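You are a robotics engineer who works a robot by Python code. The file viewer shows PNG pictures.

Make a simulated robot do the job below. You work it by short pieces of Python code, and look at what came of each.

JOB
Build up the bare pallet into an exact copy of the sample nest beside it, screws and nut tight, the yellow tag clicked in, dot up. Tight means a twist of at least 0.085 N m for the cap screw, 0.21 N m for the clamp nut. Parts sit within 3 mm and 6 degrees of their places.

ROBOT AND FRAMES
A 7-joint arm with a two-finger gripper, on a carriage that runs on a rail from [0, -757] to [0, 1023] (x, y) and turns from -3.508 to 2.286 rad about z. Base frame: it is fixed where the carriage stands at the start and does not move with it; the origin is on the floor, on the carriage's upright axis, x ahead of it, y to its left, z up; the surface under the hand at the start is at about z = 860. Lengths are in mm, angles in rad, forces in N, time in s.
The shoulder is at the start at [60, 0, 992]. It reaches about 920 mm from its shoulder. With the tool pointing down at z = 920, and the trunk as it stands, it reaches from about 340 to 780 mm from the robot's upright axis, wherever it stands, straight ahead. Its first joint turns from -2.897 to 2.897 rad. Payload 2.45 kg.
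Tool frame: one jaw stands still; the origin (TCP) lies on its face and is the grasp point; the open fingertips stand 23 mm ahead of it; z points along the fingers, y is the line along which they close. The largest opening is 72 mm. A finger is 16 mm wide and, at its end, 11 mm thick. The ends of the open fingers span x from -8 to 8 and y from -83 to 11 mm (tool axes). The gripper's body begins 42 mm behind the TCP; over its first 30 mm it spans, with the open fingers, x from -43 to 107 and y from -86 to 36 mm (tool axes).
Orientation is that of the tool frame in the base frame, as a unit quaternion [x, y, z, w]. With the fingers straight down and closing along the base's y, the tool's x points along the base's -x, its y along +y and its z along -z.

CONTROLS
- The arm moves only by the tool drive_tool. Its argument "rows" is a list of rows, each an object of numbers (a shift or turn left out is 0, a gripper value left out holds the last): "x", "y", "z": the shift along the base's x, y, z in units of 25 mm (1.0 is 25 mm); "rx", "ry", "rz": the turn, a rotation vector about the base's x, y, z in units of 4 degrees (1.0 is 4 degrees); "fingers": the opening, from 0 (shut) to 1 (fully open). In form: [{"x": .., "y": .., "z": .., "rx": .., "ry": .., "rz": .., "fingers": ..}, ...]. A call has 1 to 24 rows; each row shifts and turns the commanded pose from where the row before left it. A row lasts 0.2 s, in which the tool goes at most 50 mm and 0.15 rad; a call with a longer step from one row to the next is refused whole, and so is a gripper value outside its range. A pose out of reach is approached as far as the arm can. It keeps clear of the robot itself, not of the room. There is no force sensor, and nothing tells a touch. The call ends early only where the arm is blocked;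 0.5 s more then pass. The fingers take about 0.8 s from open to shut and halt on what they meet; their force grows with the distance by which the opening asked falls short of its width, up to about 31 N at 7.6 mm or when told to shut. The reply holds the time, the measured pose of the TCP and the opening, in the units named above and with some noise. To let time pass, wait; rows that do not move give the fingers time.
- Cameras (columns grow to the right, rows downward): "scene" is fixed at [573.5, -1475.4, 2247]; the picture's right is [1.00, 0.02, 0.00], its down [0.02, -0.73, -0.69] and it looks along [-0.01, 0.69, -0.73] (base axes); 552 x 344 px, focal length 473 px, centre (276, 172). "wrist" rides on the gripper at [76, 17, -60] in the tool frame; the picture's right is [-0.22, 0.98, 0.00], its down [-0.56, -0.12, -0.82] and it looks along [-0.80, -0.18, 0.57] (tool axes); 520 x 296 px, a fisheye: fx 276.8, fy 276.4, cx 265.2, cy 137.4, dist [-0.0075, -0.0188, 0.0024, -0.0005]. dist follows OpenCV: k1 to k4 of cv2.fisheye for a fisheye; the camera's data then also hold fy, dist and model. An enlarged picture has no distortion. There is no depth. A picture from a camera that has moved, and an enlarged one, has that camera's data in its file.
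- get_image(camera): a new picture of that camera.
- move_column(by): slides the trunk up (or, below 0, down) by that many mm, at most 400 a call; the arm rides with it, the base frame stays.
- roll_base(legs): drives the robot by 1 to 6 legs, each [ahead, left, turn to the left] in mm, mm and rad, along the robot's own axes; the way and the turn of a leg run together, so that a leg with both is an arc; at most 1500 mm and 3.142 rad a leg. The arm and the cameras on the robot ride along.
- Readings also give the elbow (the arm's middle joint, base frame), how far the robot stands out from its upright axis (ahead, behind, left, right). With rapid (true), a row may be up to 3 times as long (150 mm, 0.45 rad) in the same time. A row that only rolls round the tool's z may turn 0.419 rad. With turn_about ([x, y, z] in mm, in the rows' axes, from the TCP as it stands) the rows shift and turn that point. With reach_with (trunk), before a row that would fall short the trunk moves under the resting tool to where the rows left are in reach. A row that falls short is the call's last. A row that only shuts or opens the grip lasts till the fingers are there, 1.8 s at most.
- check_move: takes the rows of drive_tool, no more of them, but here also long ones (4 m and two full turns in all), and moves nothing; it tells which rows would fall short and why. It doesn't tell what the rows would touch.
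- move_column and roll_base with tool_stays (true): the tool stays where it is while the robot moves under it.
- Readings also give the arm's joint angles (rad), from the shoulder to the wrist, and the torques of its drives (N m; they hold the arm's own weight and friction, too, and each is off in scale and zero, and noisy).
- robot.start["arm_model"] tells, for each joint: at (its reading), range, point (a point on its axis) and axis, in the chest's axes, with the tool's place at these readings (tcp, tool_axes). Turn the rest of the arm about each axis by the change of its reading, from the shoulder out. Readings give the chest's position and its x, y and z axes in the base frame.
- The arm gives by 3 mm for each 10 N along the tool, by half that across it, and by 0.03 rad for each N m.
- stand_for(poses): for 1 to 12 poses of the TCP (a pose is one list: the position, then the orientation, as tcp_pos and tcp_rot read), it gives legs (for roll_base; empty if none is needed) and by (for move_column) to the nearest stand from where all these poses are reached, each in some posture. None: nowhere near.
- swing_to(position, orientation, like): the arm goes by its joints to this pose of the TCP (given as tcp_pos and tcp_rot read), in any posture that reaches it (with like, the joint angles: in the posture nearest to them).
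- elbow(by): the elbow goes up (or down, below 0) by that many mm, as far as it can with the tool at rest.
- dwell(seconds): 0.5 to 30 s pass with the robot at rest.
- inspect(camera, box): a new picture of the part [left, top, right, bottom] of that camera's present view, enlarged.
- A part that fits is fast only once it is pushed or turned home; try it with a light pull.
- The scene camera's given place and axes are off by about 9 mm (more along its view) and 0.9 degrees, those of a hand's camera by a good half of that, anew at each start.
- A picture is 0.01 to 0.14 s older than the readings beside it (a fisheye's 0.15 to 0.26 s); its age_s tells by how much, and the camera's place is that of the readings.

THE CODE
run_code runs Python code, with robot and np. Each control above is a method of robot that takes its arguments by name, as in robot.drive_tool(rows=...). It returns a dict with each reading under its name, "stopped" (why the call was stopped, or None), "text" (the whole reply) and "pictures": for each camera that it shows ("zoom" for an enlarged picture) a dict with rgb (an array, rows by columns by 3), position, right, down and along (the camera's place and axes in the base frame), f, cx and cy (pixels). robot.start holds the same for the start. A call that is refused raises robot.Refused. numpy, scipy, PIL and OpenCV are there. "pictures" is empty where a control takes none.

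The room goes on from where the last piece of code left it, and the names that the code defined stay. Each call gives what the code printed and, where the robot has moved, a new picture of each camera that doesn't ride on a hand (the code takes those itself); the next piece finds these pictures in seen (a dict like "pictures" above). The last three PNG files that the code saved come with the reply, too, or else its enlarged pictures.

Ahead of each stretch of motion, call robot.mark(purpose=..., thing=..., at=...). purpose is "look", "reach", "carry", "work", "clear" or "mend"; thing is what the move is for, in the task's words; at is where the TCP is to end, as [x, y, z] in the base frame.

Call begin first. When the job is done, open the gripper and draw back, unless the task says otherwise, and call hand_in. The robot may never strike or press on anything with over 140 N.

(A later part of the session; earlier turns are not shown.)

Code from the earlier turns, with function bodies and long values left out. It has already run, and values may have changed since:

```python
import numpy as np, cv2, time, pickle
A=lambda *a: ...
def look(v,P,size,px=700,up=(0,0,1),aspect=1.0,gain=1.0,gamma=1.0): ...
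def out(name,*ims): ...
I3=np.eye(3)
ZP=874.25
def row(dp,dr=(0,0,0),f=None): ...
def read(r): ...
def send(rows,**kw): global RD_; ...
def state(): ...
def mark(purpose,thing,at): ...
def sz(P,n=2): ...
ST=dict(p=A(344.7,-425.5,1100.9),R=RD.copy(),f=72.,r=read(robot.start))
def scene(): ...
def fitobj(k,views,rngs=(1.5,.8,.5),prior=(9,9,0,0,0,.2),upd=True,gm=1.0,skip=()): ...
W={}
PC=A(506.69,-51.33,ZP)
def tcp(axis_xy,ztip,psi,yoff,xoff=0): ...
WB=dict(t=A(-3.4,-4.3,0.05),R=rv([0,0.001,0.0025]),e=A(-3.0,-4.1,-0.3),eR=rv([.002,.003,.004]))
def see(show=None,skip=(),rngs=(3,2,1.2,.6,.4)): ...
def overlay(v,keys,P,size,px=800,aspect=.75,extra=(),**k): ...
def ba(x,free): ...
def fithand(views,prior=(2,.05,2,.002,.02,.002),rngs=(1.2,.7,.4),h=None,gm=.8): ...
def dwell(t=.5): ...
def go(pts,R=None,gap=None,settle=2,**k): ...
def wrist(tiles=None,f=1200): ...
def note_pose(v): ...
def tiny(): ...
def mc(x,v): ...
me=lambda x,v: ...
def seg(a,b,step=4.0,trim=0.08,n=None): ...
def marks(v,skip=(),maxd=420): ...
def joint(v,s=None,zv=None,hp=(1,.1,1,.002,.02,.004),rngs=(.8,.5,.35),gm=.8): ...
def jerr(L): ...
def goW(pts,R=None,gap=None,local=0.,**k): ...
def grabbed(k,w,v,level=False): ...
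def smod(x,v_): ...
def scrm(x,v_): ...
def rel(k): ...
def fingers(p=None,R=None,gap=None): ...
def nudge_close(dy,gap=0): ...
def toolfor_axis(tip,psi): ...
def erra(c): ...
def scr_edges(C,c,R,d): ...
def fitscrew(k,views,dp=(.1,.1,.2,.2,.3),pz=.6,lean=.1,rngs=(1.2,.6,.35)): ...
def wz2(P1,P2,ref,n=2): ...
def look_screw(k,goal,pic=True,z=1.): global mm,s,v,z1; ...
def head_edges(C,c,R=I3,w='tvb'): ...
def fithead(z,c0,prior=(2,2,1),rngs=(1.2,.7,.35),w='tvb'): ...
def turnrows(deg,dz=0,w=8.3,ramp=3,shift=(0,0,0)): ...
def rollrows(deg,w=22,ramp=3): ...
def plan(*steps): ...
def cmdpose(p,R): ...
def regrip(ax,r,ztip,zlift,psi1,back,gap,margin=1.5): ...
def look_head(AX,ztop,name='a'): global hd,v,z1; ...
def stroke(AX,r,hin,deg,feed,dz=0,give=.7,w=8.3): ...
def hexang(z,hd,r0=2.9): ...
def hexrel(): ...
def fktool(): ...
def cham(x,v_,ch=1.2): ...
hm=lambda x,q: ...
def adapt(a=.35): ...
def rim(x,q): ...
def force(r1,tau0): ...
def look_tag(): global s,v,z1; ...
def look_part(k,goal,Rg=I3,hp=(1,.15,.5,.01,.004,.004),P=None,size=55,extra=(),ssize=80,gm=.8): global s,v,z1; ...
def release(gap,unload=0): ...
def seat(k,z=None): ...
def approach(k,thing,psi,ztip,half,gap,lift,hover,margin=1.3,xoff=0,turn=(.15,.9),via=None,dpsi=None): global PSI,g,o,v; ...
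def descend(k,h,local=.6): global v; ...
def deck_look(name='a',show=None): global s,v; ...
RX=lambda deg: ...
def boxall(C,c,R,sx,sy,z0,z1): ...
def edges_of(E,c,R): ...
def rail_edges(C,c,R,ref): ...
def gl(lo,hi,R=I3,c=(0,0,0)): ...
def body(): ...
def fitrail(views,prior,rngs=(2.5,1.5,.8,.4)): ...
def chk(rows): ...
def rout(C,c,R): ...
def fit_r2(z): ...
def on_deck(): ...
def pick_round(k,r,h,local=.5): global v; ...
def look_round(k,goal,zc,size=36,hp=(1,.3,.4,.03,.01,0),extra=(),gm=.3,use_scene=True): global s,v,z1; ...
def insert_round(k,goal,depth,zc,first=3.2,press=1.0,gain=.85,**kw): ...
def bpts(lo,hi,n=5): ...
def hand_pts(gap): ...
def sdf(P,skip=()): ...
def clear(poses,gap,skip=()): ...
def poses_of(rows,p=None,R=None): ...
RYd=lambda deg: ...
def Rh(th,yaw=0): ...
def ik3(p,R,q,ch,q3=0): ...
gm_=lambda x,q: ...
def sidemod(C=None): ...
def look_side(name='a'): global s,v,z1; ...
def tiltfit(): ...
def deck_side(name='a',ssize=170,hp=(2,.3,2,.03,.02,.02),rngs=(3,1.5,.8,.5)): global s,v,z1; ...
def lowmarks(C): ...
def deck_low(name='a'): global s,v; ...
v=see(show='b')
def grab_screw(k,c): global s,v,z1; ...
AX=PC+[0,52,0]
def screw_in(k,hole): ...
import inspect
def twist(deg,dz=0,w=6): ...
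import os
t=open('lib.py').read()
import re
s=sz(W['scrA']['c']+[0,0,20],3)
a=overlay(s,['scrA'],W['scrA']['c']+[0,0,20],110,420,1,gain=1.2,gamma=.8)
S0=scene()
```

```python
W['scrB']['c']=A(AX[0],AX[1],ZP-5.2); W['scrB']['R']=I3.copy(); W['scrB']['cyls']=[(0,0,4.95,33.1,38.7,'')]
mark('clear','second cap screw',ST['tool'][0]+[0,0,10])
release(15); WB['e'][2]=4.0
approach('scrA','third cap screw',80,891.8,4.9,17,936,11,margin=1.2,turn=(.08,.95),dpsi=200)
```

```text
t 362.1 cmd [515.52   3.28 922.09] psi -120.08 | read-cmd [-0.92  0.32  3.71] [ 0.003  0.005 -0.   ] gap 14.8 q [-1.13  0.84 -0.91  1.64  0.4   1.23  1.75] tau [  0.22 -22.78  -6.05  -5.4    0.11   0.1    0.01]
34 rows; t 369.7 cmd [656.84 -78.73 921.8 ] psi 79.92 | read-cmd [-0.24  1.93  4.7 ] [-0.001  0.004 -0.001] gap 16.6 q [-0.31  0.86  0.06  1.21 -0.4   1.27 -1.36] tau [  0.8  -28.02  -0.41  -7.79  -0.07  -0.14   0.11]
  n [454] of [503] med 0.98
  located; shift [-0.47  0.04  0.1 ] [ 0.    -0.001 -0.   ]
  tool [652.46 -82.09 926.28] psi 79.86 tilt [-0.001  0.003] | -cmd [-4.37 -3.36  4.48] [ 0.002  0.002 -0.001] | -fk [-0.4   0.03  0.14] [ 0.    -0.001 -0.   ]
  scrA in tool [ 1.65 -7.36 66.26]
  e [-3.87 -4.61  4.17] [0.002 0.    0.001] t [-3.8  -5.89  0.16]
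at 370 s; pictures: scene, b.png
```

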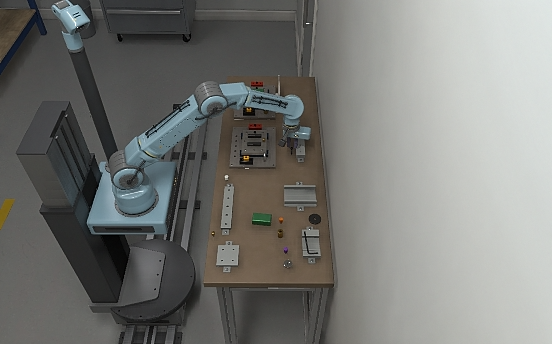

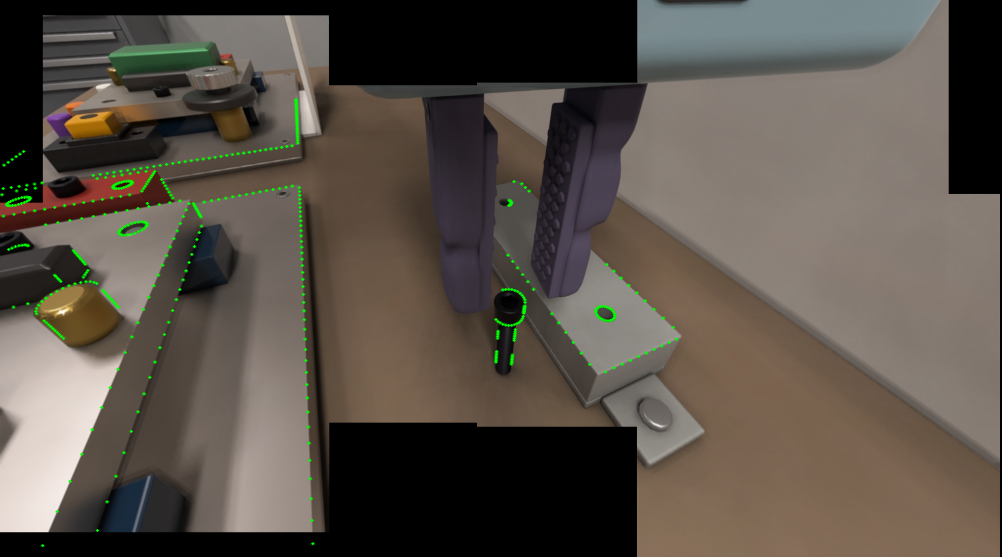

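```python
o=W['scrA']; z1=wz2(o['c']+[0,0,34],o['c']+[0,0,6],v,1); s=sz(o['c']+[0,0,20],3)
x=fitobj('scrA',[z1,s],prior=(1,1,0,0,0,0),upd=False)
if np.abs(x[:2]).max()<1.2: o['c'][:2]+=x[:2]*.6
g=tcp(o['c'],891.8,80,6.1)
c=descend('scrA',8,.5)
z1=wz2(o['c']+[0,0,34],o['c']+[0,0,6],v,1)
out('a',overlay(z1,['scrA'],o['c']+[0,0,25],34,420,1.2,gain=1.3,gamma=1))
```

```text
n [76, 92] of [92, 92] med 0.74
  fit scrA moved [-0.1  -0.16  0.  ] [0. 0. 0.] -> [659.14 -85.22 860.  ] yaw 0.00
4 rows; t 371.0 cmd [657.3  -80.11 910.48] psi 80.01 | read-cmd [-1.7   0.71  3.72] [-0.002  0.005 -0.004] gap 16.6 q [-0.31  0.87  0.06  1.22 -0.4   1.24 -1.35] tau [  1.42 -28.    -0.47  -7.4   -0.03  -0.13   0.04]
  n [403] of [438] med 0.97
  located; shift [-0.33 -0.6   0.11] [-0.    -0.001 -0.004]
  tool [652.78 -84.29 914.46] psi 79.77 tilt [-0.001  0.003] | -cmd [-4.52 -4.18  3.98] [ 0.001  0.004 -0.004] | -fk [-0.04 -0.74  0.1 ] [-0.    -0.001 -0.004]
  scrA in tool [-0.36 -6.61 54.44]
at 371 s; pictures: scene, a.png
```

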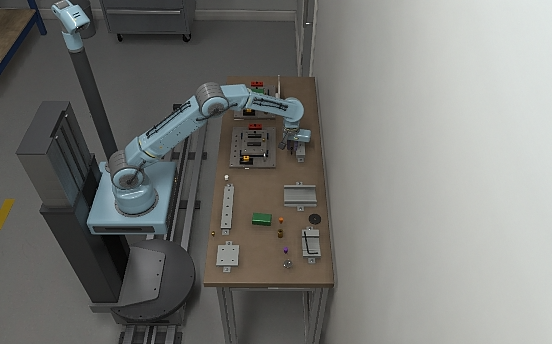

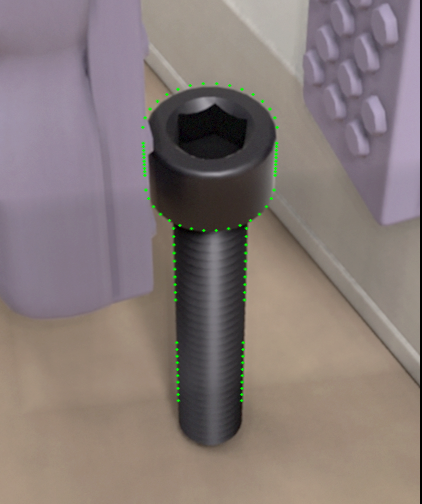

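```python
grab_screw('scrA',c)
out('a',overlay(z1,['scrA'],o['c']+[0,0,25],34,420,1.2,gain=1.3,gamma=1))
print(W['deck']['holes'],W['deck']['R'].round(4),W['rA']['c'],W['rB']['c'],W['rA']['holes'])
```

```text
t 372.3 cmd [658.98 -80.42 910.47] psi 80.01 | read-cmd [-1.58  0.02  3.83] [-0.002  0.005 -0.004] gap 8.6 q [-0.31  0.87  0.06  1.22 -0.4   1.24 -1.36] tau [  1.01 -27.74  -0.45  -7.93  -0.16  -0.07   0.1 ]
  n [333] of [364] med 0.83
  located; shift [-0.58  0.35 -0.14] [-0.    -0.002 -0.001]
  tool [654.35 -85.41 914.8 ] psi 79.81 tilt [-0.001  0.001] | -cmd [-4.63 -5.    4.32] [ 0.001  0.002 -0.004] | -fk [-0.44  0.33 -0.09] [-0.    -0.002 -0.001]
  stood at [-1.16 -4.77 54.79]
  n [65, 76] of [120, 120] med 0.26
  dims [ 4.9   2.94 33.09 38.64  2.12] -0.01
  in hand [-0.91 -4.26 54.75] [-0.011 -0.001 -0.   ]
[(-34, -52, 12, 4.22), (-34, 52, 12, 4.22), (34, -52, 12, 4.22), (34, 52, 12, 4.22), (0, -52, 12, 3.3), (0, 52, 12, 3.3), (-40, 0, 12, 3.22)] [[ 1.    -0.001  0.   ]
 [ 0.001  1.     0.   ]
 [ 0.     0.     1.   ]] [ 506.578 -103.814  874.25 ] [506.265   0.194 874.25 ] []
at 372 s; pictures: scene, a.png
```

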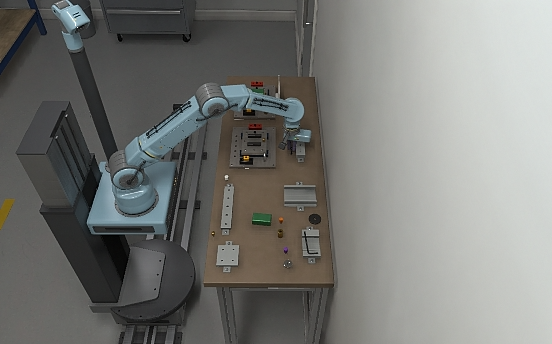

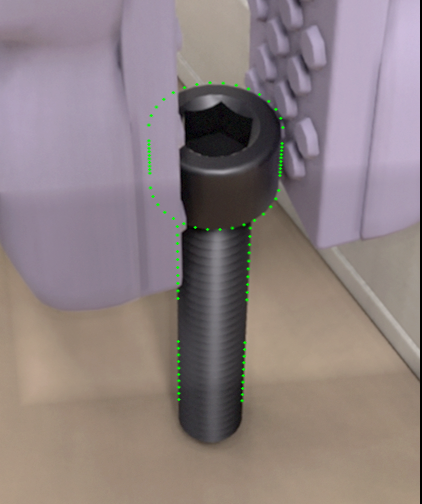

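```python
AX=PC+[0,-52,0]; hole=A(506.65,-103.25,ZP+28)
pT,RT=toolfor_axis(hole+[0,0,3],175); p1=ST['tool'][0]
mark('carry','third cap screw to the near deck hole',pT)
zt=p1[2]+(926-860)
goW([[p1[0],p1[1],zt],[pT[0],pT[1],zt],pT],RT,rad=22,turn=(.15,.9),acc=6,dpsi=95)
look_screw('scrA',hole); adapt()
```

```text
20 rows; t 376.8 cmd [ 510.94 -103.52  955.79] psi 174.97 | read-cmd [-1.74  1.72  3.61] [-0.    -0.002 -0.008] gap 8.6 q [-0.06  0.52  0.46  1.83 -0.56  0.99 -2.64] tau [  1.13 -20.61   1.93  -6.23   0.03   0.12   0.03]
  n [809] of [918] med 1.09
  located; shift [0.29 0.89 0.39] [-0.005 -0.002  0.   ]
  tool [ 506.33 -106.64  960.4 ] psi 174.69 tilt [ 0.005 -0.007] | -cmd [-4.61 -3.11  4.61] [-0.003 -0.004 -0.005] | -fk [0.4  0.56 0.1 ] [-0.005 -0.002  0.   ]
  n [67, 36, 36] of [120, 120, 120] med 0.27
  dims [ 4.9   2.91 33.09 38.64  2.12] -0.04
  in hand [-1.14 -4.25 54.66] [-0.006 -0.009  0.   ]
  foot - goal [-0.7   1.21  3.51] lean deg [0.19 0.02]
  e [-4.13 -4.09  4.32] [ 0.    -0.001 -0.001] t [-3.66 -5.69  0.2 ]
at 377 s; pictures: scene, a.png
```

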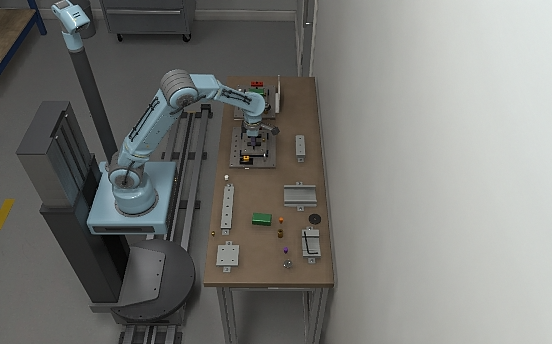

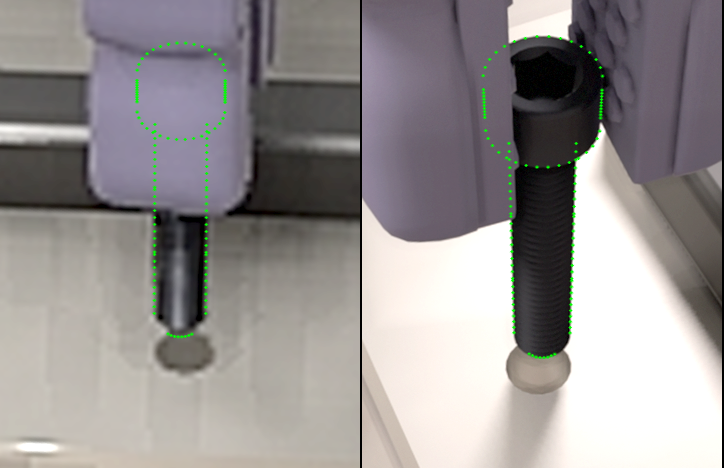

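```python
x=fitobj('deck',[v,s],rngs=(1.2,.6,.35),prior=(2,2,.2,0,0,.02),upd=False)
zz=wz2(hole+[0,0,3],hole+[0,0,-3],v,1)
out('a',overlay(zz,['deck'],hole,20,420,1,gain=1.1,gamma=1),overlay(s,['deck','rA'],hole+[0,-10,-5],130,560,.75))
```

```text
n [192, 233] of [354, 354] med 0.5
  fit deck moved [-0.07  0.26 -0.27] [0.   0.   0.01] -> [506.47 -50.72 889.98] yaw 0.03
at 377 s; pictures: a.png
```

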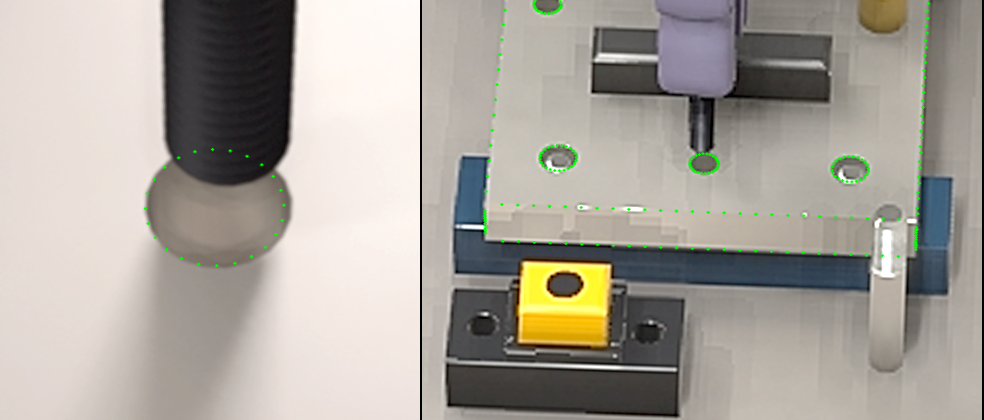

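```python
W['deck']['c'][:2]+=x[:2]*.8; on_deck()
hole=A(506.6,-103.0,ZP+28); tau0=ST['r']['tau'].copy()
print(screw_in('scrA',hole)); print(force(ST['r'],tau0).round(1))
```

```text
3 rows; t 378.1 cmd [ 511.46 -104.29  953.58] psi 174.97 | read-cmd [-1.26  0.79  6.12] [-0.    -0.002 -0.008] gap 8.6 q [-0.06  0.53  0.46  1.83 -0.56  0.99 -2.64] tau [  1.09 -20.62   1.92  -7.19   0.1   -0.02   0.11]
  n [808] of [909] med 1.1
  located; shift [0.42 0.51 0.66] [-0.004 -0.004 -0.001]
  tool [ 507.16 -107.31  959.2 ] psi 174.70 tilt [ 0.005 -0.008] | -cmd [-4.3  -3.02  5.62] [-0.003 -0.005 -0.005] | -fk [0.68 0.29 0.25] [-0.004 -0.004 -0.001]
  n [67, 35, 35] of [120, 120, 120] med 0.23
  dims [ 4.9   2.91 33.11 38.62  2.12] 0.03
  in hand [-0.95 -4.19 54.39] [-0.005 -0.012  0.   ]
  foot - goal [0.41 0.21 2.59] lean deg [ 0.28 -0.03]
4 rows; t 379.4 cmd [ 511.17 -104.44  947.7 ] psi 174.97 | read-cmd [-0.97  1.74  5.1 ] [-0.    -0.002 -0.008] gap 8.6 q [-0.06  0.54  0.46  1.84 -0.56  0.97 -2.63] tau [  1.18 -20.52   2.04  -6.69   0.05  -0.06   0.05]
  n [820] of [914] med 1.15
  located; shift [ 0.12  0.41 -0.36] [-0.005 -0.001 -0.001]
  tool [ 507.18 -107.38  952.08] psi 174.71 tilt [ 0.005 -0.007] | -cmd [-3.99 -2.94  4.39] [-0.004 -0.005 -0.004] | -fk [ 0.23  0.2  -0.6 ] [-0.005 -0.001 -0.001]
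  n [65, 37, 37] of [120, 120, 120] med 0.42
  dims [ 4.9   2.92 33.09 38.64  2.13] 0.05
  in hand [-0.95 -4.17 55.01] [-0.011  0.003 -0.   ]
  foot - goal [ 0.43  0.11 -5.16] lean deg [-0.52  0.41]
True
[ 1.2  0.6 -0.2]
at 379 s; pictures: scene, a.png
```

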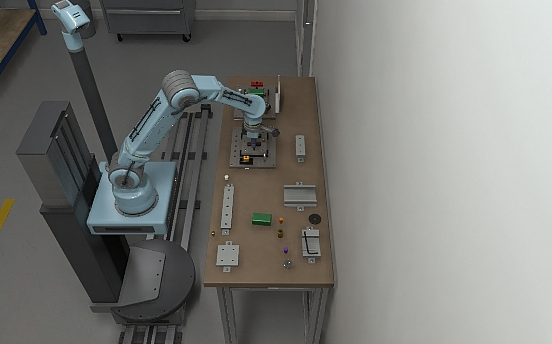

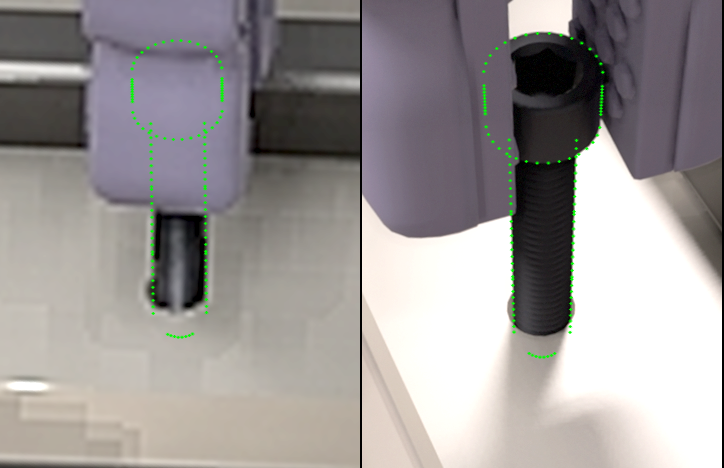

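```python
p0=ST['p'].copy()
go([p0+[-.4,-.8,-3],p0+[-.4,-.8,-9.8]],v=3,acc=2,rad=1)
print(force(ST['r'],tau0).round(1))
look_screw('scrA',hole)
```

```text
5 rows; t 380.9 cmd [ 510.77 -105.24  937.9 ] psi 174.97 | read-cmd [-1.27  0.64  5.9 ] [ 0.002 -0.004 -0.008] gap 8.6 q [-0.06  0.55  0.45  1.85 -0.56  0.94 -2.61] tau [  1.08 -20.44   2.21  -6.5    0.01  -0.04   0.02]
[ 0.8  0.7 -0.4]
  n [778] of [851] med 1.17
  located; shift [0.72 0.37 1.09] [-0.004 -0.005 -0.001]
  tool [ 506.84 -108.48  942.9 ] psi 174.70 tilt [ 0.005 -0.008] | -cmd [-3.93 -3.24  5.  ] [-0.003 -0.005 -0.005] | -fk [1.04 0.18 0.62] [-0.004 -0.005 -0.001]
  n [59, 27, 27] of [120, 120, 120] med 0.67
  dims [ 4.9   2.93 33.09 38.64  2.12] -0.46
  in hand [-1.68 -4.48 54.9 ] [-0.001 -0.018  0.   ]
  foot - goal [ -0.6   -0.59 -14.23] lean deg [ 0.59 -0.32]
at 381 s; pictures: scene, a.png
```

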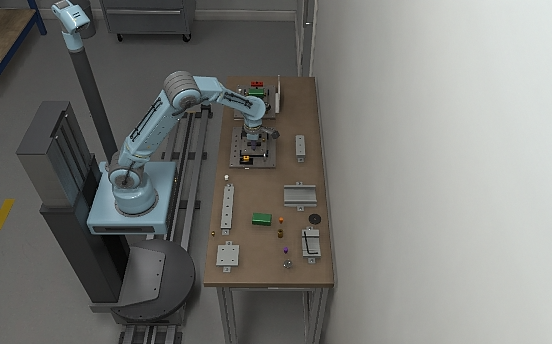

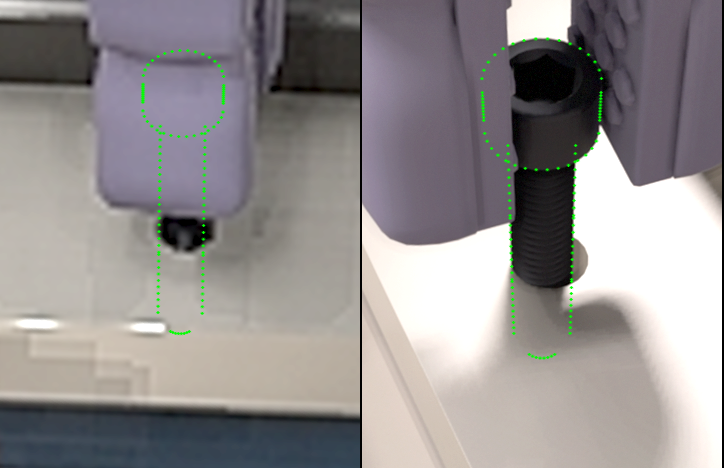

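```python
p0=ST['p'].copy(); zb=ST['tool'][0][2]; hb=ST['hand'][0].copy()
go([p0+[0,.3,-3],p0+[0,.35,-13.8-8.5]],v=4,acc=1.5,rad=1)
print(force(ST['r'],tau0).round(1))
v=see(rngs=(2,1.2,.6,.4)); print('tool dz',ST['tool'][0][2]-zb,'cmd dz',ST['p'][2]-p0[2])
hin=look_head(AX,38.3)
```

```text
9 rows; t 383.2 cmd [ 510.77 -104.89  915.6 ] psi 174.97 | read-cmd [-0.77  1.49 10.5 ] [ 0.003 -0.008 -0.006] gap 8.6 q [-0.07  0.58  0.44  1.87 -0.57  0.88 -2.58] tau [  1.44 -13.5    0.45  -2.51  -0.12  -0.05   0.03]
[  0.5  -0.4 -15.5]
  n [684] of [739] med 1.22
  located; shift [-0.43  0.23  1.03] [-0.005 -0.003 -0.001]
  tool [ 506.71 -107.9   926.3 ] psi 174.67 tilt [ 0.009 -0.012] | -cmd [-4.06 -3.01 10.71] [ 0.001 -0.01  -0.005] | -fk [-0.21  0.04  0.69] [-0.005 -0.003 -0.001]
tool dz -16.594563288977497 cmd dz -22.299999999999955
  n [682] of [739] med 1.21
  located; shift [-0.45  0.25  1.04] [-0.005 -0.003 -0.001]
  tool [ 506.7  -107.89  926.31] psi 174.67 tilt [ 0.009 -0.013] | -cmd [-4.07 -3.   10.71] [ 0.001 -0.01  -0.005] | -fk [-0.23  0.05  0.69] [-0.005 -0.003 -0.001]
  n [12] of [52] med 1.33
  head top - axis [-0.04 -0.17 35.77] in hand [-0.68 -4.18 19.33] tips 29.06
at 383 s; pictures: scene, a.png
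```

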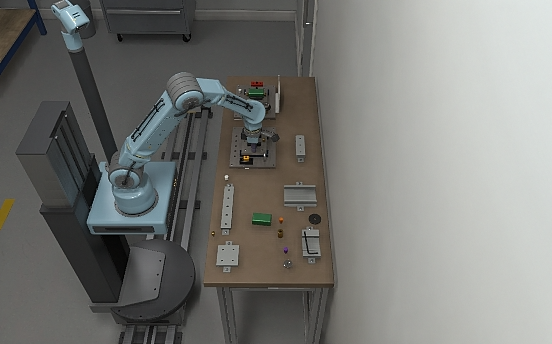

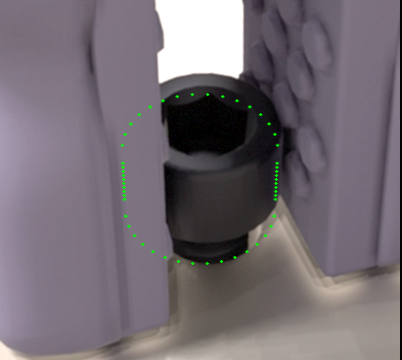

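```python
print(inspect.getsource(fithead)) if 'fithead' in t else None
hin=look_head(AX,37.2,'b'); zA=z1; rA_=dict(ST['r'])
go([ST['p']+[0,0,4.5]],v=3,acc=2,settle=3)
print(force(ST['r'],tau0).round(1))
hin=look_head(AX,37.4,'a')
```

```text
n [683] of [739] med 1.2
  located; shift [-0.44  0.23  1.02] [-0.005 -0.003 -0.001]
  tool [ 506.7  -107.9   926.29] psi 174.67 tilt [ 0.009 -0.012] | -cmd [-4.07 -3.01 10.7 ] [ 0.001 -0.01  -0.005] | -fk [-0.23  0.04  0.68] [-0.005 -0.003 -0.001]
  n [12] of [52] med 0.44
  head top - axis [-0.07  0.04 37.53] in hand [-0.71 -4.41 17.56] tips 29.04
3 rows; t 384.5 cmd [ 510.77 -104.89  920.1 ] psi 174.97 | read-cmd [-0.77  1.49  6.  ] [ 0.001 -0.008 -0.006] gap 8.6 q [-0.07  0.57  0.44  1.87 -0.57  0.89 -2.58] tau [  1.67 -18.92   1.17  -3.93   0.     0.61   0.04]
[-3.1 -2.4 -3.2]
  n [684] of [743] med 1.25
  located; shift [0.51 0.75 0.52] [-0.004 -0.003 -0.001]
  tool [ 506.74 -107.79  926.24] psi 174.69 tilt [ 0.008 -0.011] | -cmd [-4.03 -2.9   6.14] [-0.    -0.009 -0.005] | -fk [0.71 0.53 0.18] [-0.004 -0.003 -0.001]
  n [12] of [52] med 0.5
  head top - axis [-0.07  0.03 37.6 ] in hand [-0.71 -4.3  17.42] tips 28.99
at 385 s; pictures: scene, b.png, a.png
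```

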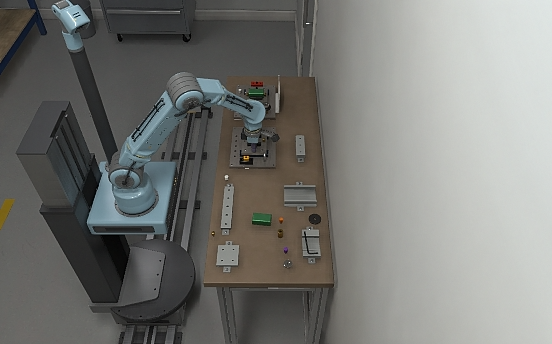

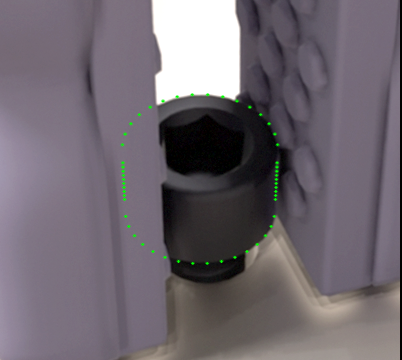

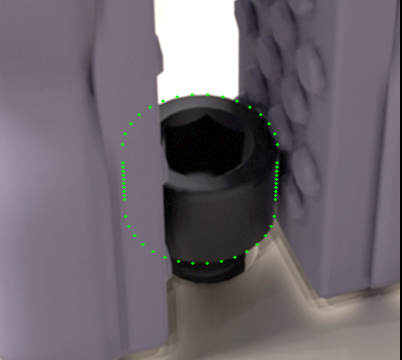

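```python
mark('work','third cap screw: turn it in clockwise',tcp(AX,ZP+32,-178,4.2))
ST['held']=None; W['scrA']['cyls']=[]
WB['e']=A(-4.0,-3.2,5.2)
d=ST['tool'][1]@A(0,1.2,0)
send([row([0,0,1.0],f=13/72),row(d+[0,0,1.0]),row([0,0,2.8]),row([0,0,0]),row([0,0,0])]); state()
hin=look_head(AX,37.5,'b'); hexrel()
```

```text
t 385.6 cmd [ 510.66 -106.08  924.88] psi 174.97 | read-cmd [-1.06  1.98  4.72] [0.002 0.002 0.002] gap 12.6 q [-0.06  0.57  0.45  1.86 -0.57  0.91 -2.6 ] tau [  1.11 -20.21   1.84  -6.35   0.05  -0.12   0.07]
  n [707] of [769] med 1.19
  located; shift [0.5  0.64 0.66] [-0.003 -0.004 -0.001]
  tool [ 507.65 -109.43  929.09] psi 175.16 tilt [ 0.008 -0.003] | -cmd [-3.01 -3.34  4.21] [-0.    -0.001  0.003] | -fk [0.78 0.53 0.28] [-0.003 -0.004 -0.001]
  n [30] of [52] med 0.74
  head top - axis [-0.1   0.1  37.54] in hand [-1.63 -5.92 20.35] tips 31.84
  hex world 26.4, against tool 31.2 (strength 2.5)
at 386 s; pictures: scene, b.png
```

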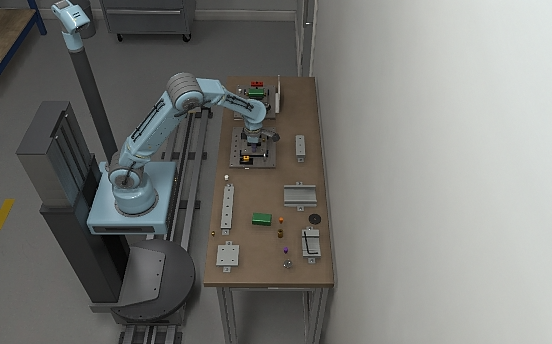

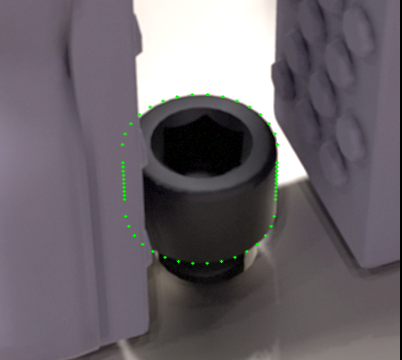

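```python
h=A(-.8,-4.2,20.5); tgt=AX-WB['e']-ST['R']@h; d=tgt-ST['p']; d[2]=.9
send([row(d),row([0,0,0]),row([0,0,0],f=0)]); print(d.round(2)); state()
rows=turnrows(-353,-0.9,shift=(0,0,-1.3))
for i in range(0,len(rows),23):
    part=rows[i:i+23]+([row([0,0,0])]*2 if i+23>=len(rows) else [])
    ok=send(part[:24],turn_about=(ST['R']@h).tolist()); state()
    if not ok: break
hin=look_head(AX,36.6); hexrel()
```

```text
[0.41 1.53 0.9 ]
t 387.1 cmd [ 511.07 -104.55  925.78] psi 174.97 | read-cmd [-0.27  0.85  4.32] [0.002 0.002 0.002] gap 8.8 q [-0.06  0.57  0.45  1.86 -0.57  0.91 -2.6 ] tau [  2.7  -21.03   1.1   -5.25  -0.19  -0.01  -0.01]
t 392.1 cmd [510.35 -95.71 924.02] psi -5.64 | read-cmd [-1.15  1.31  5.68] [ 0.002 -0.    -0.008] gap 8.2 q [-0.7   0.57 -0.4   1.84  0.05  0.92  0.02] tau [  3.32 -19.33  -5.16  -5.63  -1.02  -0.19   0.08]
t 397.0 cmd [ 511.61 -104.47  923.58] psi -178.03 | read-cmd [-0.11  0.97  6.32] [ 0.004 -0.004 -0.004] gap 8.2 q [-1.16  0.92 -1.25  1.86  0.62  1.35  2.28] tau [  2.53 -20.32  -8.98  -1.83  -0.95  -0.3    0.04]
  n [752] of [822] med 1.22
  located; shift [ 0.1   1.34 -1.37] [0.    0.001 0.005]
  tool [ 508.24 -107.62  929.05] psi -177.96 tilt [ 0.016 -0.006] | -cmd [-3.37 -3.15  5.46] [ 0.007 -0.005  0.001] | -fk [-0.02  1.   -1.33] [0.    0.001 0.005]
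  n [11] of [52] med 0.2
  head top - axis [-0.05 -0.01 36.66] in hand [-1.59 -4.   21.19] tips 31.8
  hex world 54.8, against tool 52.8 (strength 2.1)
at 397 s; pictures: scene, a.png
```

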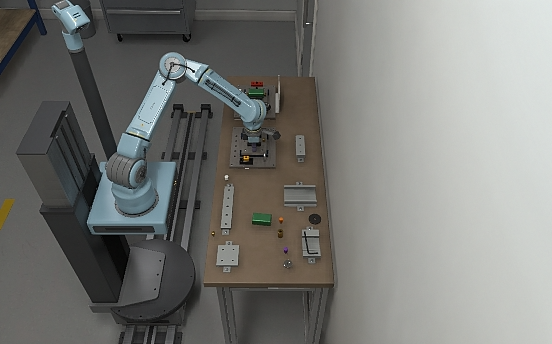

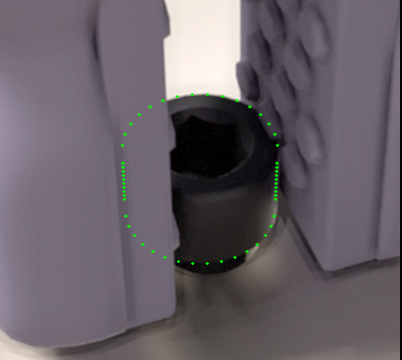

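```python
mark('look','measure how hard the pads hold the screw head',ST['tool'][0]+[0,0,-1])
tau0=ST['r']['tau'].copy(); h0=hin[2]; res=[]
for i,dz in enumerate([2.2,1.5,1.5,1.5,1.5]):
    send([row([0,0,-dz]),row([0,0,0]),row([0,0,0])])
    F=force(ST['r'],tau0); hin=look_head(AX,36.6)
    res.append((round(ST['tool'][0][2]-ST['p'][2],2),F.round(1).tolist(),round(h0-hin[2],2),round(ST['tool'][0][2]-23-ZP,2),ST['r']['gap']))
    if h0-hin[2]>1.0: break
for r_ in res: print(r_)
```

```text
n [760] of [818] med 1.22
  located; shift [ 0.12  0.4  -0.34] [-0.003 -0.003 -0.002]
  tool [ 508.16 -107.49  929.06] psi -178.21 tilt [ 0.011 -0.009] | -cmd [-3.45 -3.02  7.67] [ 0.002 -0.007 -0.003] | -fk [ 0.33  0.34 -0.62] [-0.003 -0.003 -0.002]
  n [11] of [52] med 0.35
  head top - axis [-0.06 -0.01 36.63] in hand [-1.59 -3.99 21.21] tips 31.81
  n [762] of [824] med 1.22
  located; shift [-0.01  0.27 -0.34] [-0.005 -0.003 -0.001]
  tool [ 508.15 -107.49  929.05] psi -178.22 tilt [ 0.01  -0.009] | -cmd [-3.46 -3.02  9.16] [ 0.002 -0.008 -0.003] | -fk [ 0.17  0.04 -0.63] [-0.005 -0.003 -0.001]
  n [11] of [52] med 0.16
  head top - axis [-0.04 -0.01 36.63] in hand [-1.57 -3.99 21.2 ] tips 31.8
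  n [756] of [818] med 1.22
  located; shift [0.18 0.87 0.04] [-0.003 -0.004 -0.001]
  tool [ 508.07 -107.52  929.01] psi -178.22 tilt [ 0.011 -0.011] | -cmd [-3.53 -3.05 10.62] [ 0.003 -0.009 -0.003] | -fk [ 0.43  0.73 -0.31] [-0.003 -0.004 -0.001]
  n [11] of [52] med 0.2
  head top - axis [-0.04 -0.02 36.61] in hand [-1.53 -3.99 21.18] tips 31.76
  n [758] of [816] med 1.24
  located; shift [-0.28  1.79 -0.14] [-0.003 -0.004  0.002]
  tool [ 508.04 -107.54  928.82] psi -178.22 tilt [ 0.011 -0.011] | -cmd [-3.57 -3.07 11.93] [ 0.003 -0.01  -0.003] | -fk [-0.06  1.46 -0.51] [-0.003 -0.004  0.002]
  n [11] of [52] med 0.3
  head top - axis [-0.05  0.02 36.57] in hand [-1.51 -4.04 21.03] tips 31.57
  n [746] of [811] med 1.21
  located; shift [-0.55  0.81 -0.27] [-0.004 -0.003 -0.   ]
  tool [ 507.96 -107.68  927.55] psi -178.23 tilt [ 0.011 -0.011] | -cmd [-3.65 -3.21 12.16] [ 0.003 -0.009 -0.003] | -fk [-0.38  0.61 -0.53] [-0.004 -0.003 -0.   ]
  n [10] of [52] med 0.47
  head top - axis [-0.06  0.02 36.56] in hand [-1.41 -4.2  19.77] tips 30.3
(np.float64(7.67), [2.7, 1.1, -6.6], np.float64(-0.02), np.float64(31.81), 8.2)
(np.float64(9.16), [1.8, 1.8, -8.8], np.float64(-0.01), np.float64(31.8), 8.2)
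(np.float64(10.62), [2.5, 1.6, -12.7], np.float64(0.01), np.float64(31.76), 8.2)
(np.float64(11.93), [3.6, 0.4, -15.4], np.float64(0.16), np.float64(31.57), 8.2)
(np.float64(12.16), [2.5, 1.4, -14.6], np.float64(1.42), np.float64(30.3), 8.2)
at 401 s; pictures: scene, a.png
```

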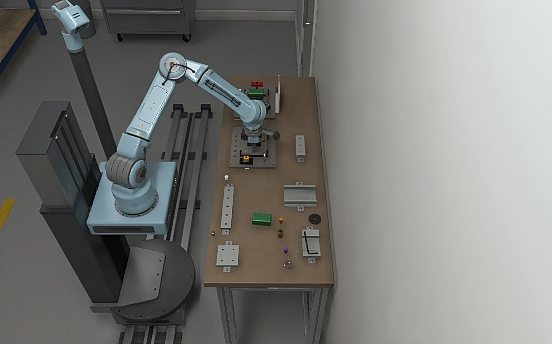

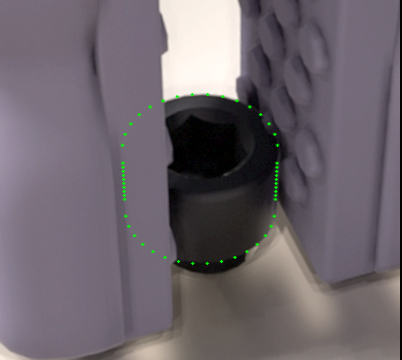

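```python
mark('work','third cap screw: turn it in clockwise',tcp(AX,ZP+30,-178,4.2))
send([row([0,0,3.2]),row([0,0,3.2])])
WB['e']=A(-3.7,-3.3,5.3)
regrip(AX,4.9,ZP+30.4,ZP+42,178,355,15,margin=2.0)
hin=look_head(AX,36.6,'b'); hexrel()
```

```text
t 401.8 cmd [ 511.61 -104.47  921.78] psi -178.03 | read-cmd [-1.61 -0.23  5.22] [ 0.004  0.004 -0.008] gap 14.5 q [-1.16  0.93 -1.24  1.86  0.62  1.35  2.28] tau [  1.46 -21.35  -8.3   -4.45   0.01   0.24   0.03]
27 rows t 408.2 cmd [ 510.15 -106.93  922.35] psi 178.07 | read-cmd [-0.75 -0.37  5.65] [-0.002  0.003 -0.004] gap 14.5 q [-0.08  0.57  0.43  1.86 -0.57  0.92 -2.66] tau [  1.29 -20.94   2.41  -5.92   0.11  -0.02   0.02]
  n [725] of [780] med 1.17
  located; shift [ 0.61  0.74 -0.26] [-0.004 -0.002 -0.001]
  tool [ 506.6  -111.54  927.15] psi 178.00 tilt [-0.006  0.003] | -cmd [-3.55 -4.61  4.8 ] [-0.005  0.001 -0.001] | -fk [ 0.77  0.59 -0.51] [-0.004 -0.002 -0.001]
  n [52] of [52] med 0.96
  head top - axis [-0.21  0.35 36.39] in hand [-0.37 -8.66 19.47] tips 29.9
  hex world 58.8, against tool 0.8 (strength 2.1)
at 408 s; pictures: scene, b.png
```

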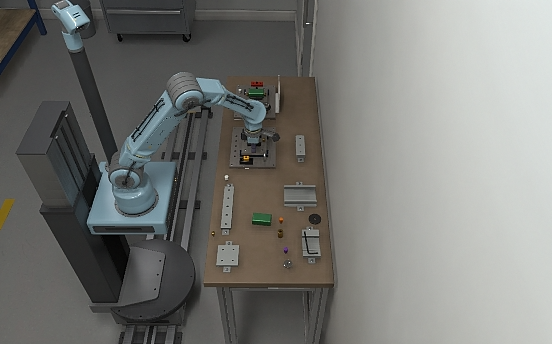

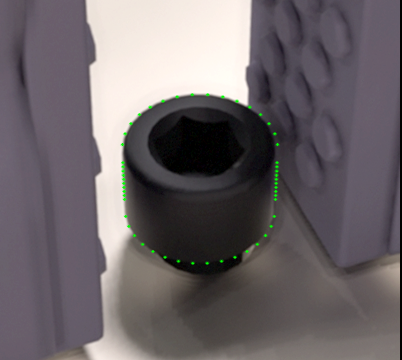

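```python
WB['e']=A(-3.7,-4.2,5.0)
tips=ST['tool'][0][2]-23-ZP
stroke(AX,4.9,hin,356,1.0,dz=float(np.clip(30.8-tips,-1.5,1.5)))
hin=look_head(AX,35.6,'b'); hexrel()
regrip(AX,4.9,ZP+30.4,ZP+42,178,355,15,margin=1.8)
hin=look_head(AX,35.5); hexrel()
```

```text
closed: [0.5  3.59 0.9 ] t 409.2 cmd [ 510.65 -103.33  923.25] psi 178.07 | read-cmd [-1.55  0.53  4.55] [-0.002  0.003 -0.002] gap 8.3 q [-0.08  0.57  0.43  1.86 -0.57  0.92 -2.65] tau [  2.29 -20.83   1.14  -6.64  -0.11   0.12   0.08]
t 414.4 cmd [510.29 -94.92 922.74] psi -4.07 | read-cmd [0.71 0.42 3.96] [-0.002 -0.001 -0.007] gap 8.3 q [-0.7   0.57 -0.39  1.84  0.06  0.91 -0.01] tau [  1.06 -22.36  -3.05  -5.76  -0.34   0.47  -0.05]
t 419.2 cmd [ 510.94 -103.31  922.25] psi -177.93 | read-cmd [-1.34 -0.59  4.55] [-0.004  0.006 -0.002] gap 8.3 q [-1.17  0.94 -1.26  1.85  0.61  1.37  2.27] tau [  1.06 -23.39 -10.04  -6.28   0.24   0.21   0.  ]
  n [754] of [821] med 1.19
  located; shift [ 0.37  0.36 -0.7 ] [-0.004 -0.003 -0.001]
  tool [ 506.9  -107.3   927.09] psi -177.91 tilt [-0.004  0.004] | -cmd [-4.04 -3.99  4.84] [-0.003  0.002  0.   ] | -fk [ 0.54  0.17 -0.96] [-0.004 -0.003 -0.001]
  n [12] of [52] med 0.47
  head top - axis [-0.   -0.   35.65] in hand [ 0.01 -4.04 20.17] tips 29.84
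  hex world 3.2, against tool 1.1 (strength 2.1)
t 419.8 cmd [ 510.94 -103.31  922.25] psi -177.93 | read-cmd [-0.44 -0.79  7.55] [-0.004 -0.005 -0.002] gap 15.2 q [-1.18  0.94 -1.26  1.86  0.61  1.36  2.27] tau [ -0.08 -20.84  -7.83  -5.13   0.45   0.36   0.09]
27 rows t 426.1 cmd [ 510.16 -105.83  922.65] psi 178.07 | read-cmd [-2.56 -1.37  6.25] [-0.004 -0.003 -0.002] gap 15.2 q [-0.1   0.56  0.4   1.87 -0.55  0.9  -2.67] tau [  0.44 -20.03   1.73  -6.39   0.02   0.13   0.06]
  n [734] of [793] med 1.18
  located; shift [ 0.07  0.66 -0.7 ] [-0.004 -0.003 -0.   ]
  tool [ 504.91 -110.83  928.44] psi 178.06 tilt [-0.006 -0.004] | -cmd [-5.25 -5.01  5.79] [-0.006 -0.006 -0.   ] | -fk [ 0.26  0.46 -1.01] [-0.004 -0.003 -0.   ]
  n [52] of [52] med 0.78
  head top - axis [-0.37  0.39 35.22] in hand [ 1.05 -8.07 21.92] tips 31.19
  hex world 3.2, against tool 5.2 (strength 2.2)
at 426 s; pictures: scene, b.png, a.png
```

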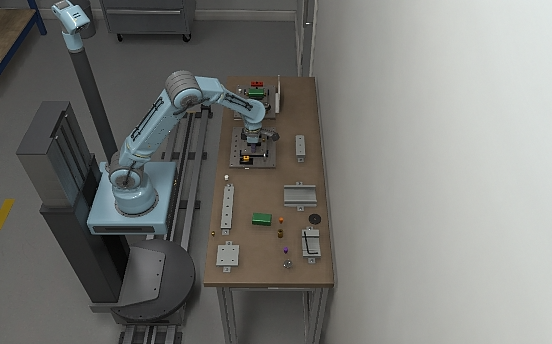

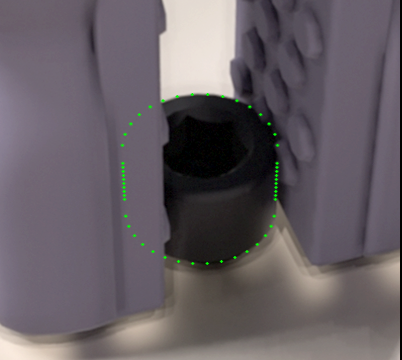

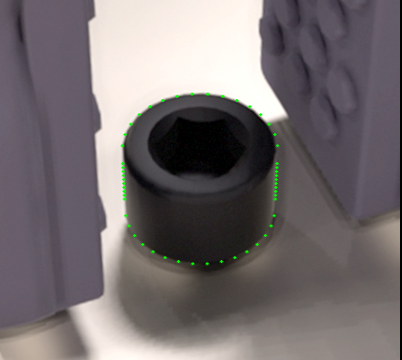

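```python
WB['e']=A(-4.1,-4.4,5.5)
tips=ST['tool'][0][2]-23-ZP
stroke(AX,4.9,hin,356,1.0,dz=float(np.clip(30.6-tips,-1.5,1.5)))
hin=look_head(AX,34.6,'b'); hexrel()
regrip(AX,4.9,ZP+30.2,ZP+42,178,355,15,margin=1.6)
hin=look_head(AX,34.5); hexrel()
```

```text
closed: [-0.52  2.74 -0.59] t 427.3 cmd [ 509.63 -103.08  922.06] psi 178.07 | read-cmd [-2.13  0.48  7.34] [ 0.004 -0.004 -0.004] gap 8.6 q [-0.1   0.56  0.4   1.86 -0.54  0.9  -2.67] tau [  1.44 -20.75   0.88  -5.89  -0.15   0.13   0.07]
t 432.3 cmd [512.1  -94.82 921.55] psi -4.07 | read-cmd [-0.7   0.02  4.45] [-0.001 -0.007 -0.003] gap 8.6 q [-0.72  0.58 -0.43  1.84  0.09  0.91 -0.04] tau [  1.31 -23.09  -4.35  -5.28  -0.35   0.76   0.14]
t 437.1 cmd [ 509.93 -103.16  921.06] psi -177.93 | read-cmd [-0.93 -0.54  5.34] [ 0.002  0.001 -0.006] gap 8.6 q [-1.18  0.96 -1.29  1.86  0.63  1.4   2.24] tau [  2.39 -22.26 -10.59  -4.28  -0.34  -0.2    0.02]
  n [747] of [815] med 1.19
  located; shift [0.73 1.14 0.21] [-0.006 -0.004  0.001]
  tool [ 505.84 -107.38  927.3 ] psi -178.08 tilt [-0.001 -0.   ] | -cmd [-4.08 -4.23  6.23] [-0.001 -0.002 -0.003] | -fk [ 0.94  0.73 -0.19] [-0.006 -0.004  0.001]
  n [13] of [52] med 0.57
  head top - axis [-0.05  0.   34.59] in hand [ 0.93 -4.05 21.45] tips 30.05
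  hex world 4.7, against tool 2.8 (strength 1.6)
t 437.7 cmd [ 509.93 -103.16  921.06] psi -177.93 | read-cmd [-0.73 -1.74  8.24] [ 0.004  0.001 -0.008] gap 15.4 q [-1.18  0.96 -1.29  1.86  0.62  1.4   2.24] tau [  0.69 -21.06  -8.2   -4.09   0.13  -0.02  -0.02]
27 rows t 444.0 cmd [ 510.56 -105.43  921.95] psi 178.07 | read-cmd [-1.46 -1.77  7.65] [ 0.     0.003 -0.006] gap 15.4 q [-0.11  0.56  0.39  1.86 -0.53  0.92 -2.69] tau [  0.83 -21.08   1.51  -6.1   -0.01  -0.04   0.03]
  n [723] of [792] med 1.17
  located; shift [-0.11  1.61 -0.59] [-0.003 -0.003  0.001]
  tool [ 506.81 -110.21  929.53] psi 178.08 tilt [-0.003  0.002] | -cmd [-3.75 -4.78  7.58] [-0.002  0.001  0.   ] | -fk [ 0.04  1.36 -0.87] [-0.003 -0.003  0.001]
  n [34] of [52] med 0.7
  head top - axis [-0.1  -0.   34.67] in hand [-0.4  -6.93 23.59] tips 32.28
  hex world 2.6, against tool 4.6 (strength 1.5)
at 444 s; pictures: scene, b.png, a.png
```

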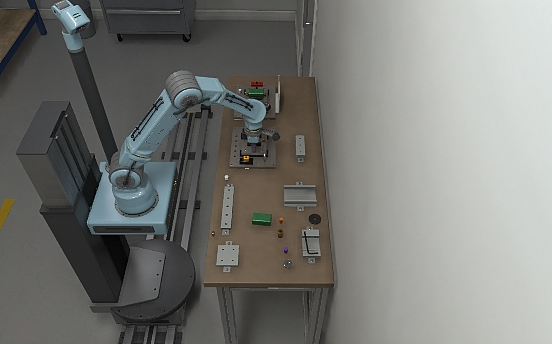

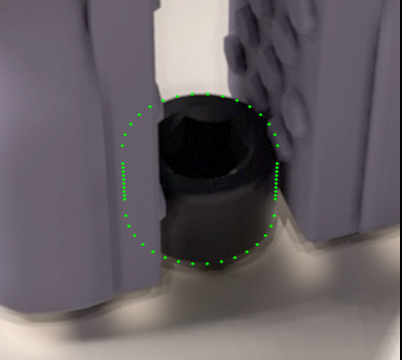

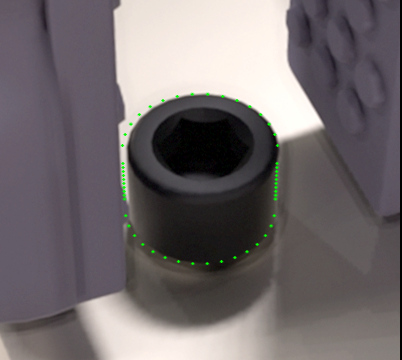

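```python
WB['e']=A(-3.9,-4.5,7.5)
stroke(AX,4.9,hin,356,0.9,dz=-1.8)
hin=look_head(AX,33.6,'b'); hexrel()
s=sz(W['key']['c']+[0,0,25],3); print(W['key'])
out('a',look(s,A(725,-535,885),170,900,gain=1.2,gamma=.8))
```

```text
closed: [ 0.32  2.39 -1.8 ] t 445.3 cmd [ 510.88 -103.03  920.15] psi 178.07 | read-cmd [-0.98 -1.07  6.95] [ 0.     0.003 -0.006] gap 8.2 q [-0.11  0.57  0.39  1.85 -0.53  0.91 -2.68] tau [  2.1  -20.79   0.73  -6.06  -0.1   -0.08   0.01]
t 450.3 cmd [510.45 -94.62 919.69] psi -4.07 | read-cmd [ 0.45 -1.78  6.81] [ 0.006 -0.001 -0.011] gap 8.2 q [-0.73  0.58 -0.44  1.85  0.11  0.91 -0.05] tau [  0.33 -22.73  -2.64  -5.01   0.11   0.81   0.09]
t 455.1 cmd [ 511.18 -103.    919.25] psi -177.93 | read-cmd [-1.38  0.7   8.55] [-0.001 -0.007 -0.006] gap 8.2 q [-1.19  0.98 -1.31  1.86  0.64  1.42  2.22] tau [  0.06 -21.89  -9.41  -4.16   0.15   0.48   0.08]
  n [754] of [822] med 1.17
  located; shift [ 0.52  1.61 -1.58] [-0.005 -0.     0.005]
  tool [ 507.06 -107.32  926.51] psi -177.89 tilt [-0.004 -0.005] | -cmd [-4.12 -4.31  7.26] [-0.003 -0.006  0.001] | -fk [ 0.44  0.96 -1.67] [-0.005 -0.     0.005]
  n [12] of [52] med 0.62
  head top - axis [ 0.05  0.18 33.61] in hand [-0.27 -4.25 21.63] tips 29.26
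  hex world 9.9, against tool 7.8 (strength 1.8)
{'c': array([ 717., -530.,  860.]), 'R': array([[1., 0., 0.],
       [0., 1., 0.],
       [0., 0., 1.]]), 'boxes': [(0, 0, 64, 150, 0, 26, '')], 'holes': [], 'cyls': [], 'edges': True}
Traceback (most recent call last):
  File "code153", line 6, in <module>
    out('a',look(s,A(725,-535,885),170,900,gain=1.2,gamma=.8))
    ~~~^^^^^^^^^^^^^^^^^^^^^^^^^^^^^^^^^^^^^^^^^^^^^^^^^^^^^^^
AttributeError: 'View' object has no attribute 'shape'
at 455 s; pictures: scene, b.png
```

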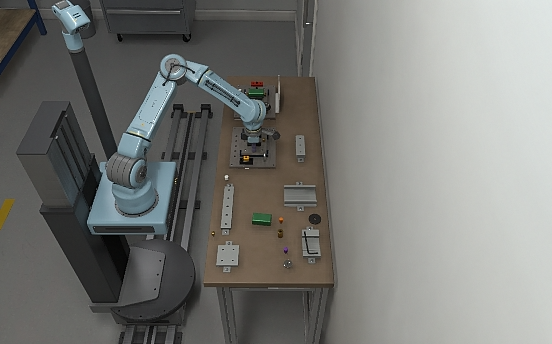

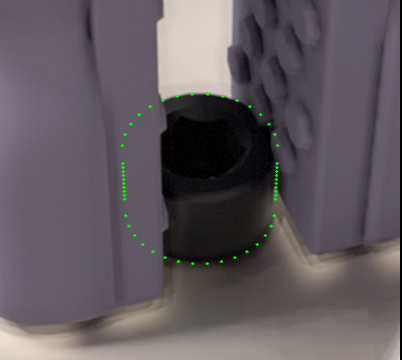

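```python
s=sz(A(725,-535,885),3); SK=s
lv=look(s,A(725,-535,885),150,900,gain=1.2,gamma=.8)
print([a for a in dir(lv) if not a.startswith('_')])
out('a',lv.img)
```

```text
['C', 'C0', 'R', 'R0', 'cx', 'cy', 'f', 'img', 'kind', 'onplane', 'onz', 'proj', 'ray', 'src']
at 455 s; pictures: a.png
```

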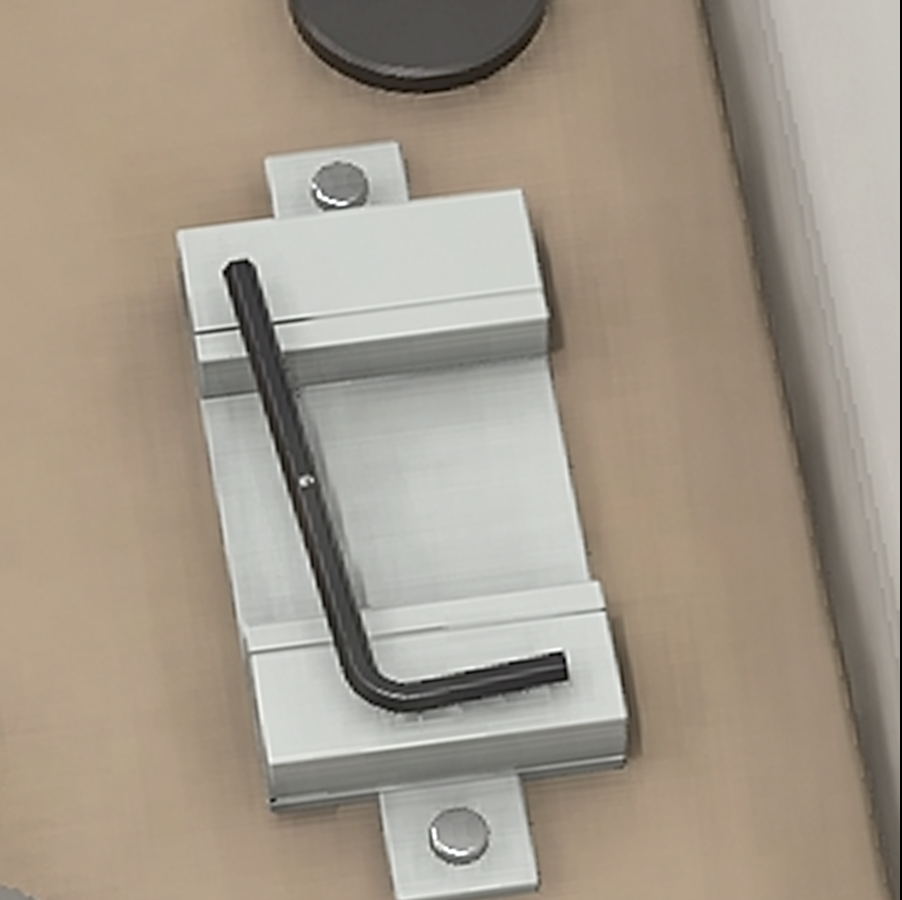

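```python
def avgtau(n=40):
    T=[];ts=[]
    for i in range(n):
        r=read(robot.get_image(camera='wrist')); T.append(r['tau']); ts.append(r['t'])
    T=np.array(T); print('  tau',T.mean(0).round(3),'sd',T.std(0).round(3),'t',ts[0],ts[-1],'| tau7 quarters',[round(x[:,6].mean(),3) for x in np.array_split(T,4)]); return T.mean(0)
tA0=avgtau()
h=A(hin[0],-4.2,hin[2]); rows=turnrows(-35,0,w=5)
print(robot.check_move(rows=rows)['text'])
tiny()
```

```text
Traceback (most recent call last):
  File "code155", line 7, in <module>
    tA0=avgtau()
  File "code155", line 5, in avgtau
    r=read(robot.get_image(camera='wrist')); T.append(r['tau']); ts.append(r['t'])
KeyError: 'tcp_pos'
at 455 s; pictures: none, as the robot has not moved
```

```python
r=robot.get_image(camera='wrist'); print({k:v for k,v in r.items() if k!='pictures'})
print({k:v for k,v in ST['raw'].items() if k!='pictures'})
tiny()
```

```text
{'stopped': None, 'text': 'taken', 'taken': ''}
{'stopped': None, 'text': "clock: 455.1\ntcp_pos: [509.8, -102.3, 927.8]\ntcp_rot: [1.0, 0.015, 0.003, 0.001]\nfinger_gap: 8.2\njoint angles: [-1.19, 0.984, -1.314, 1.859, 0.639, 1.417, 2.224]\njoint torques: [0.06, -21.89, -9.41, -4.16, 0.15, 0.48, 0.08]\nelbow: [218.9, 12.9, 1207.2]\njoints allow a turn about the tool's z of: [1.745, -6.283]\ntrunk travel left (down, up): [-474.0, 116.0]\nrobot x, y, heading: [4.1, -298.3, 0.005]\nstands out: [619.0, 228.0, 1529.0, 672.0]\nchest position: [0.3, -295.6, 990.8]\nchest axes: [[1.0, 0.0072, -0.0003], [-0.0072, 1.0, 0.0], [0.0003, 0.0, 1.0]]", 'clock': 455.1, 'tcp_pos': [509.8, -102.3, 927.8], 'tcp_rot': [1.0, 0.015, 0.003, 0.001], 'finger_gap': 8.2, 'joint angles': [-1.19, 0.984, -1.314, 1.859, 0.639, 1.417, 2.224], 'joint torques': [0.06, -21.89, -9.41, -4.16, 0.15, 0.48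, 0.08], 'elbow': [218.9, 12.9, 1207.2], "joints allow a turn about the tool's z of": [1.745, -6.283], 'trunk travel left (down, up)': [-474.0, 116.0], 'robot x, y, heading': [4.1, -298.3, 0.005], 'stands out': [619.0, 228.0, 1529.0, 672.0], 'chest position': [0.3, -295.6, 990.8], 'chest axes': [[1.0, 0.0072, -0.0003], [-0.0072, 1.0, 0.0], [0.0003, 0.0, 1.0]]}
at 455 s; pictures: a.png
```

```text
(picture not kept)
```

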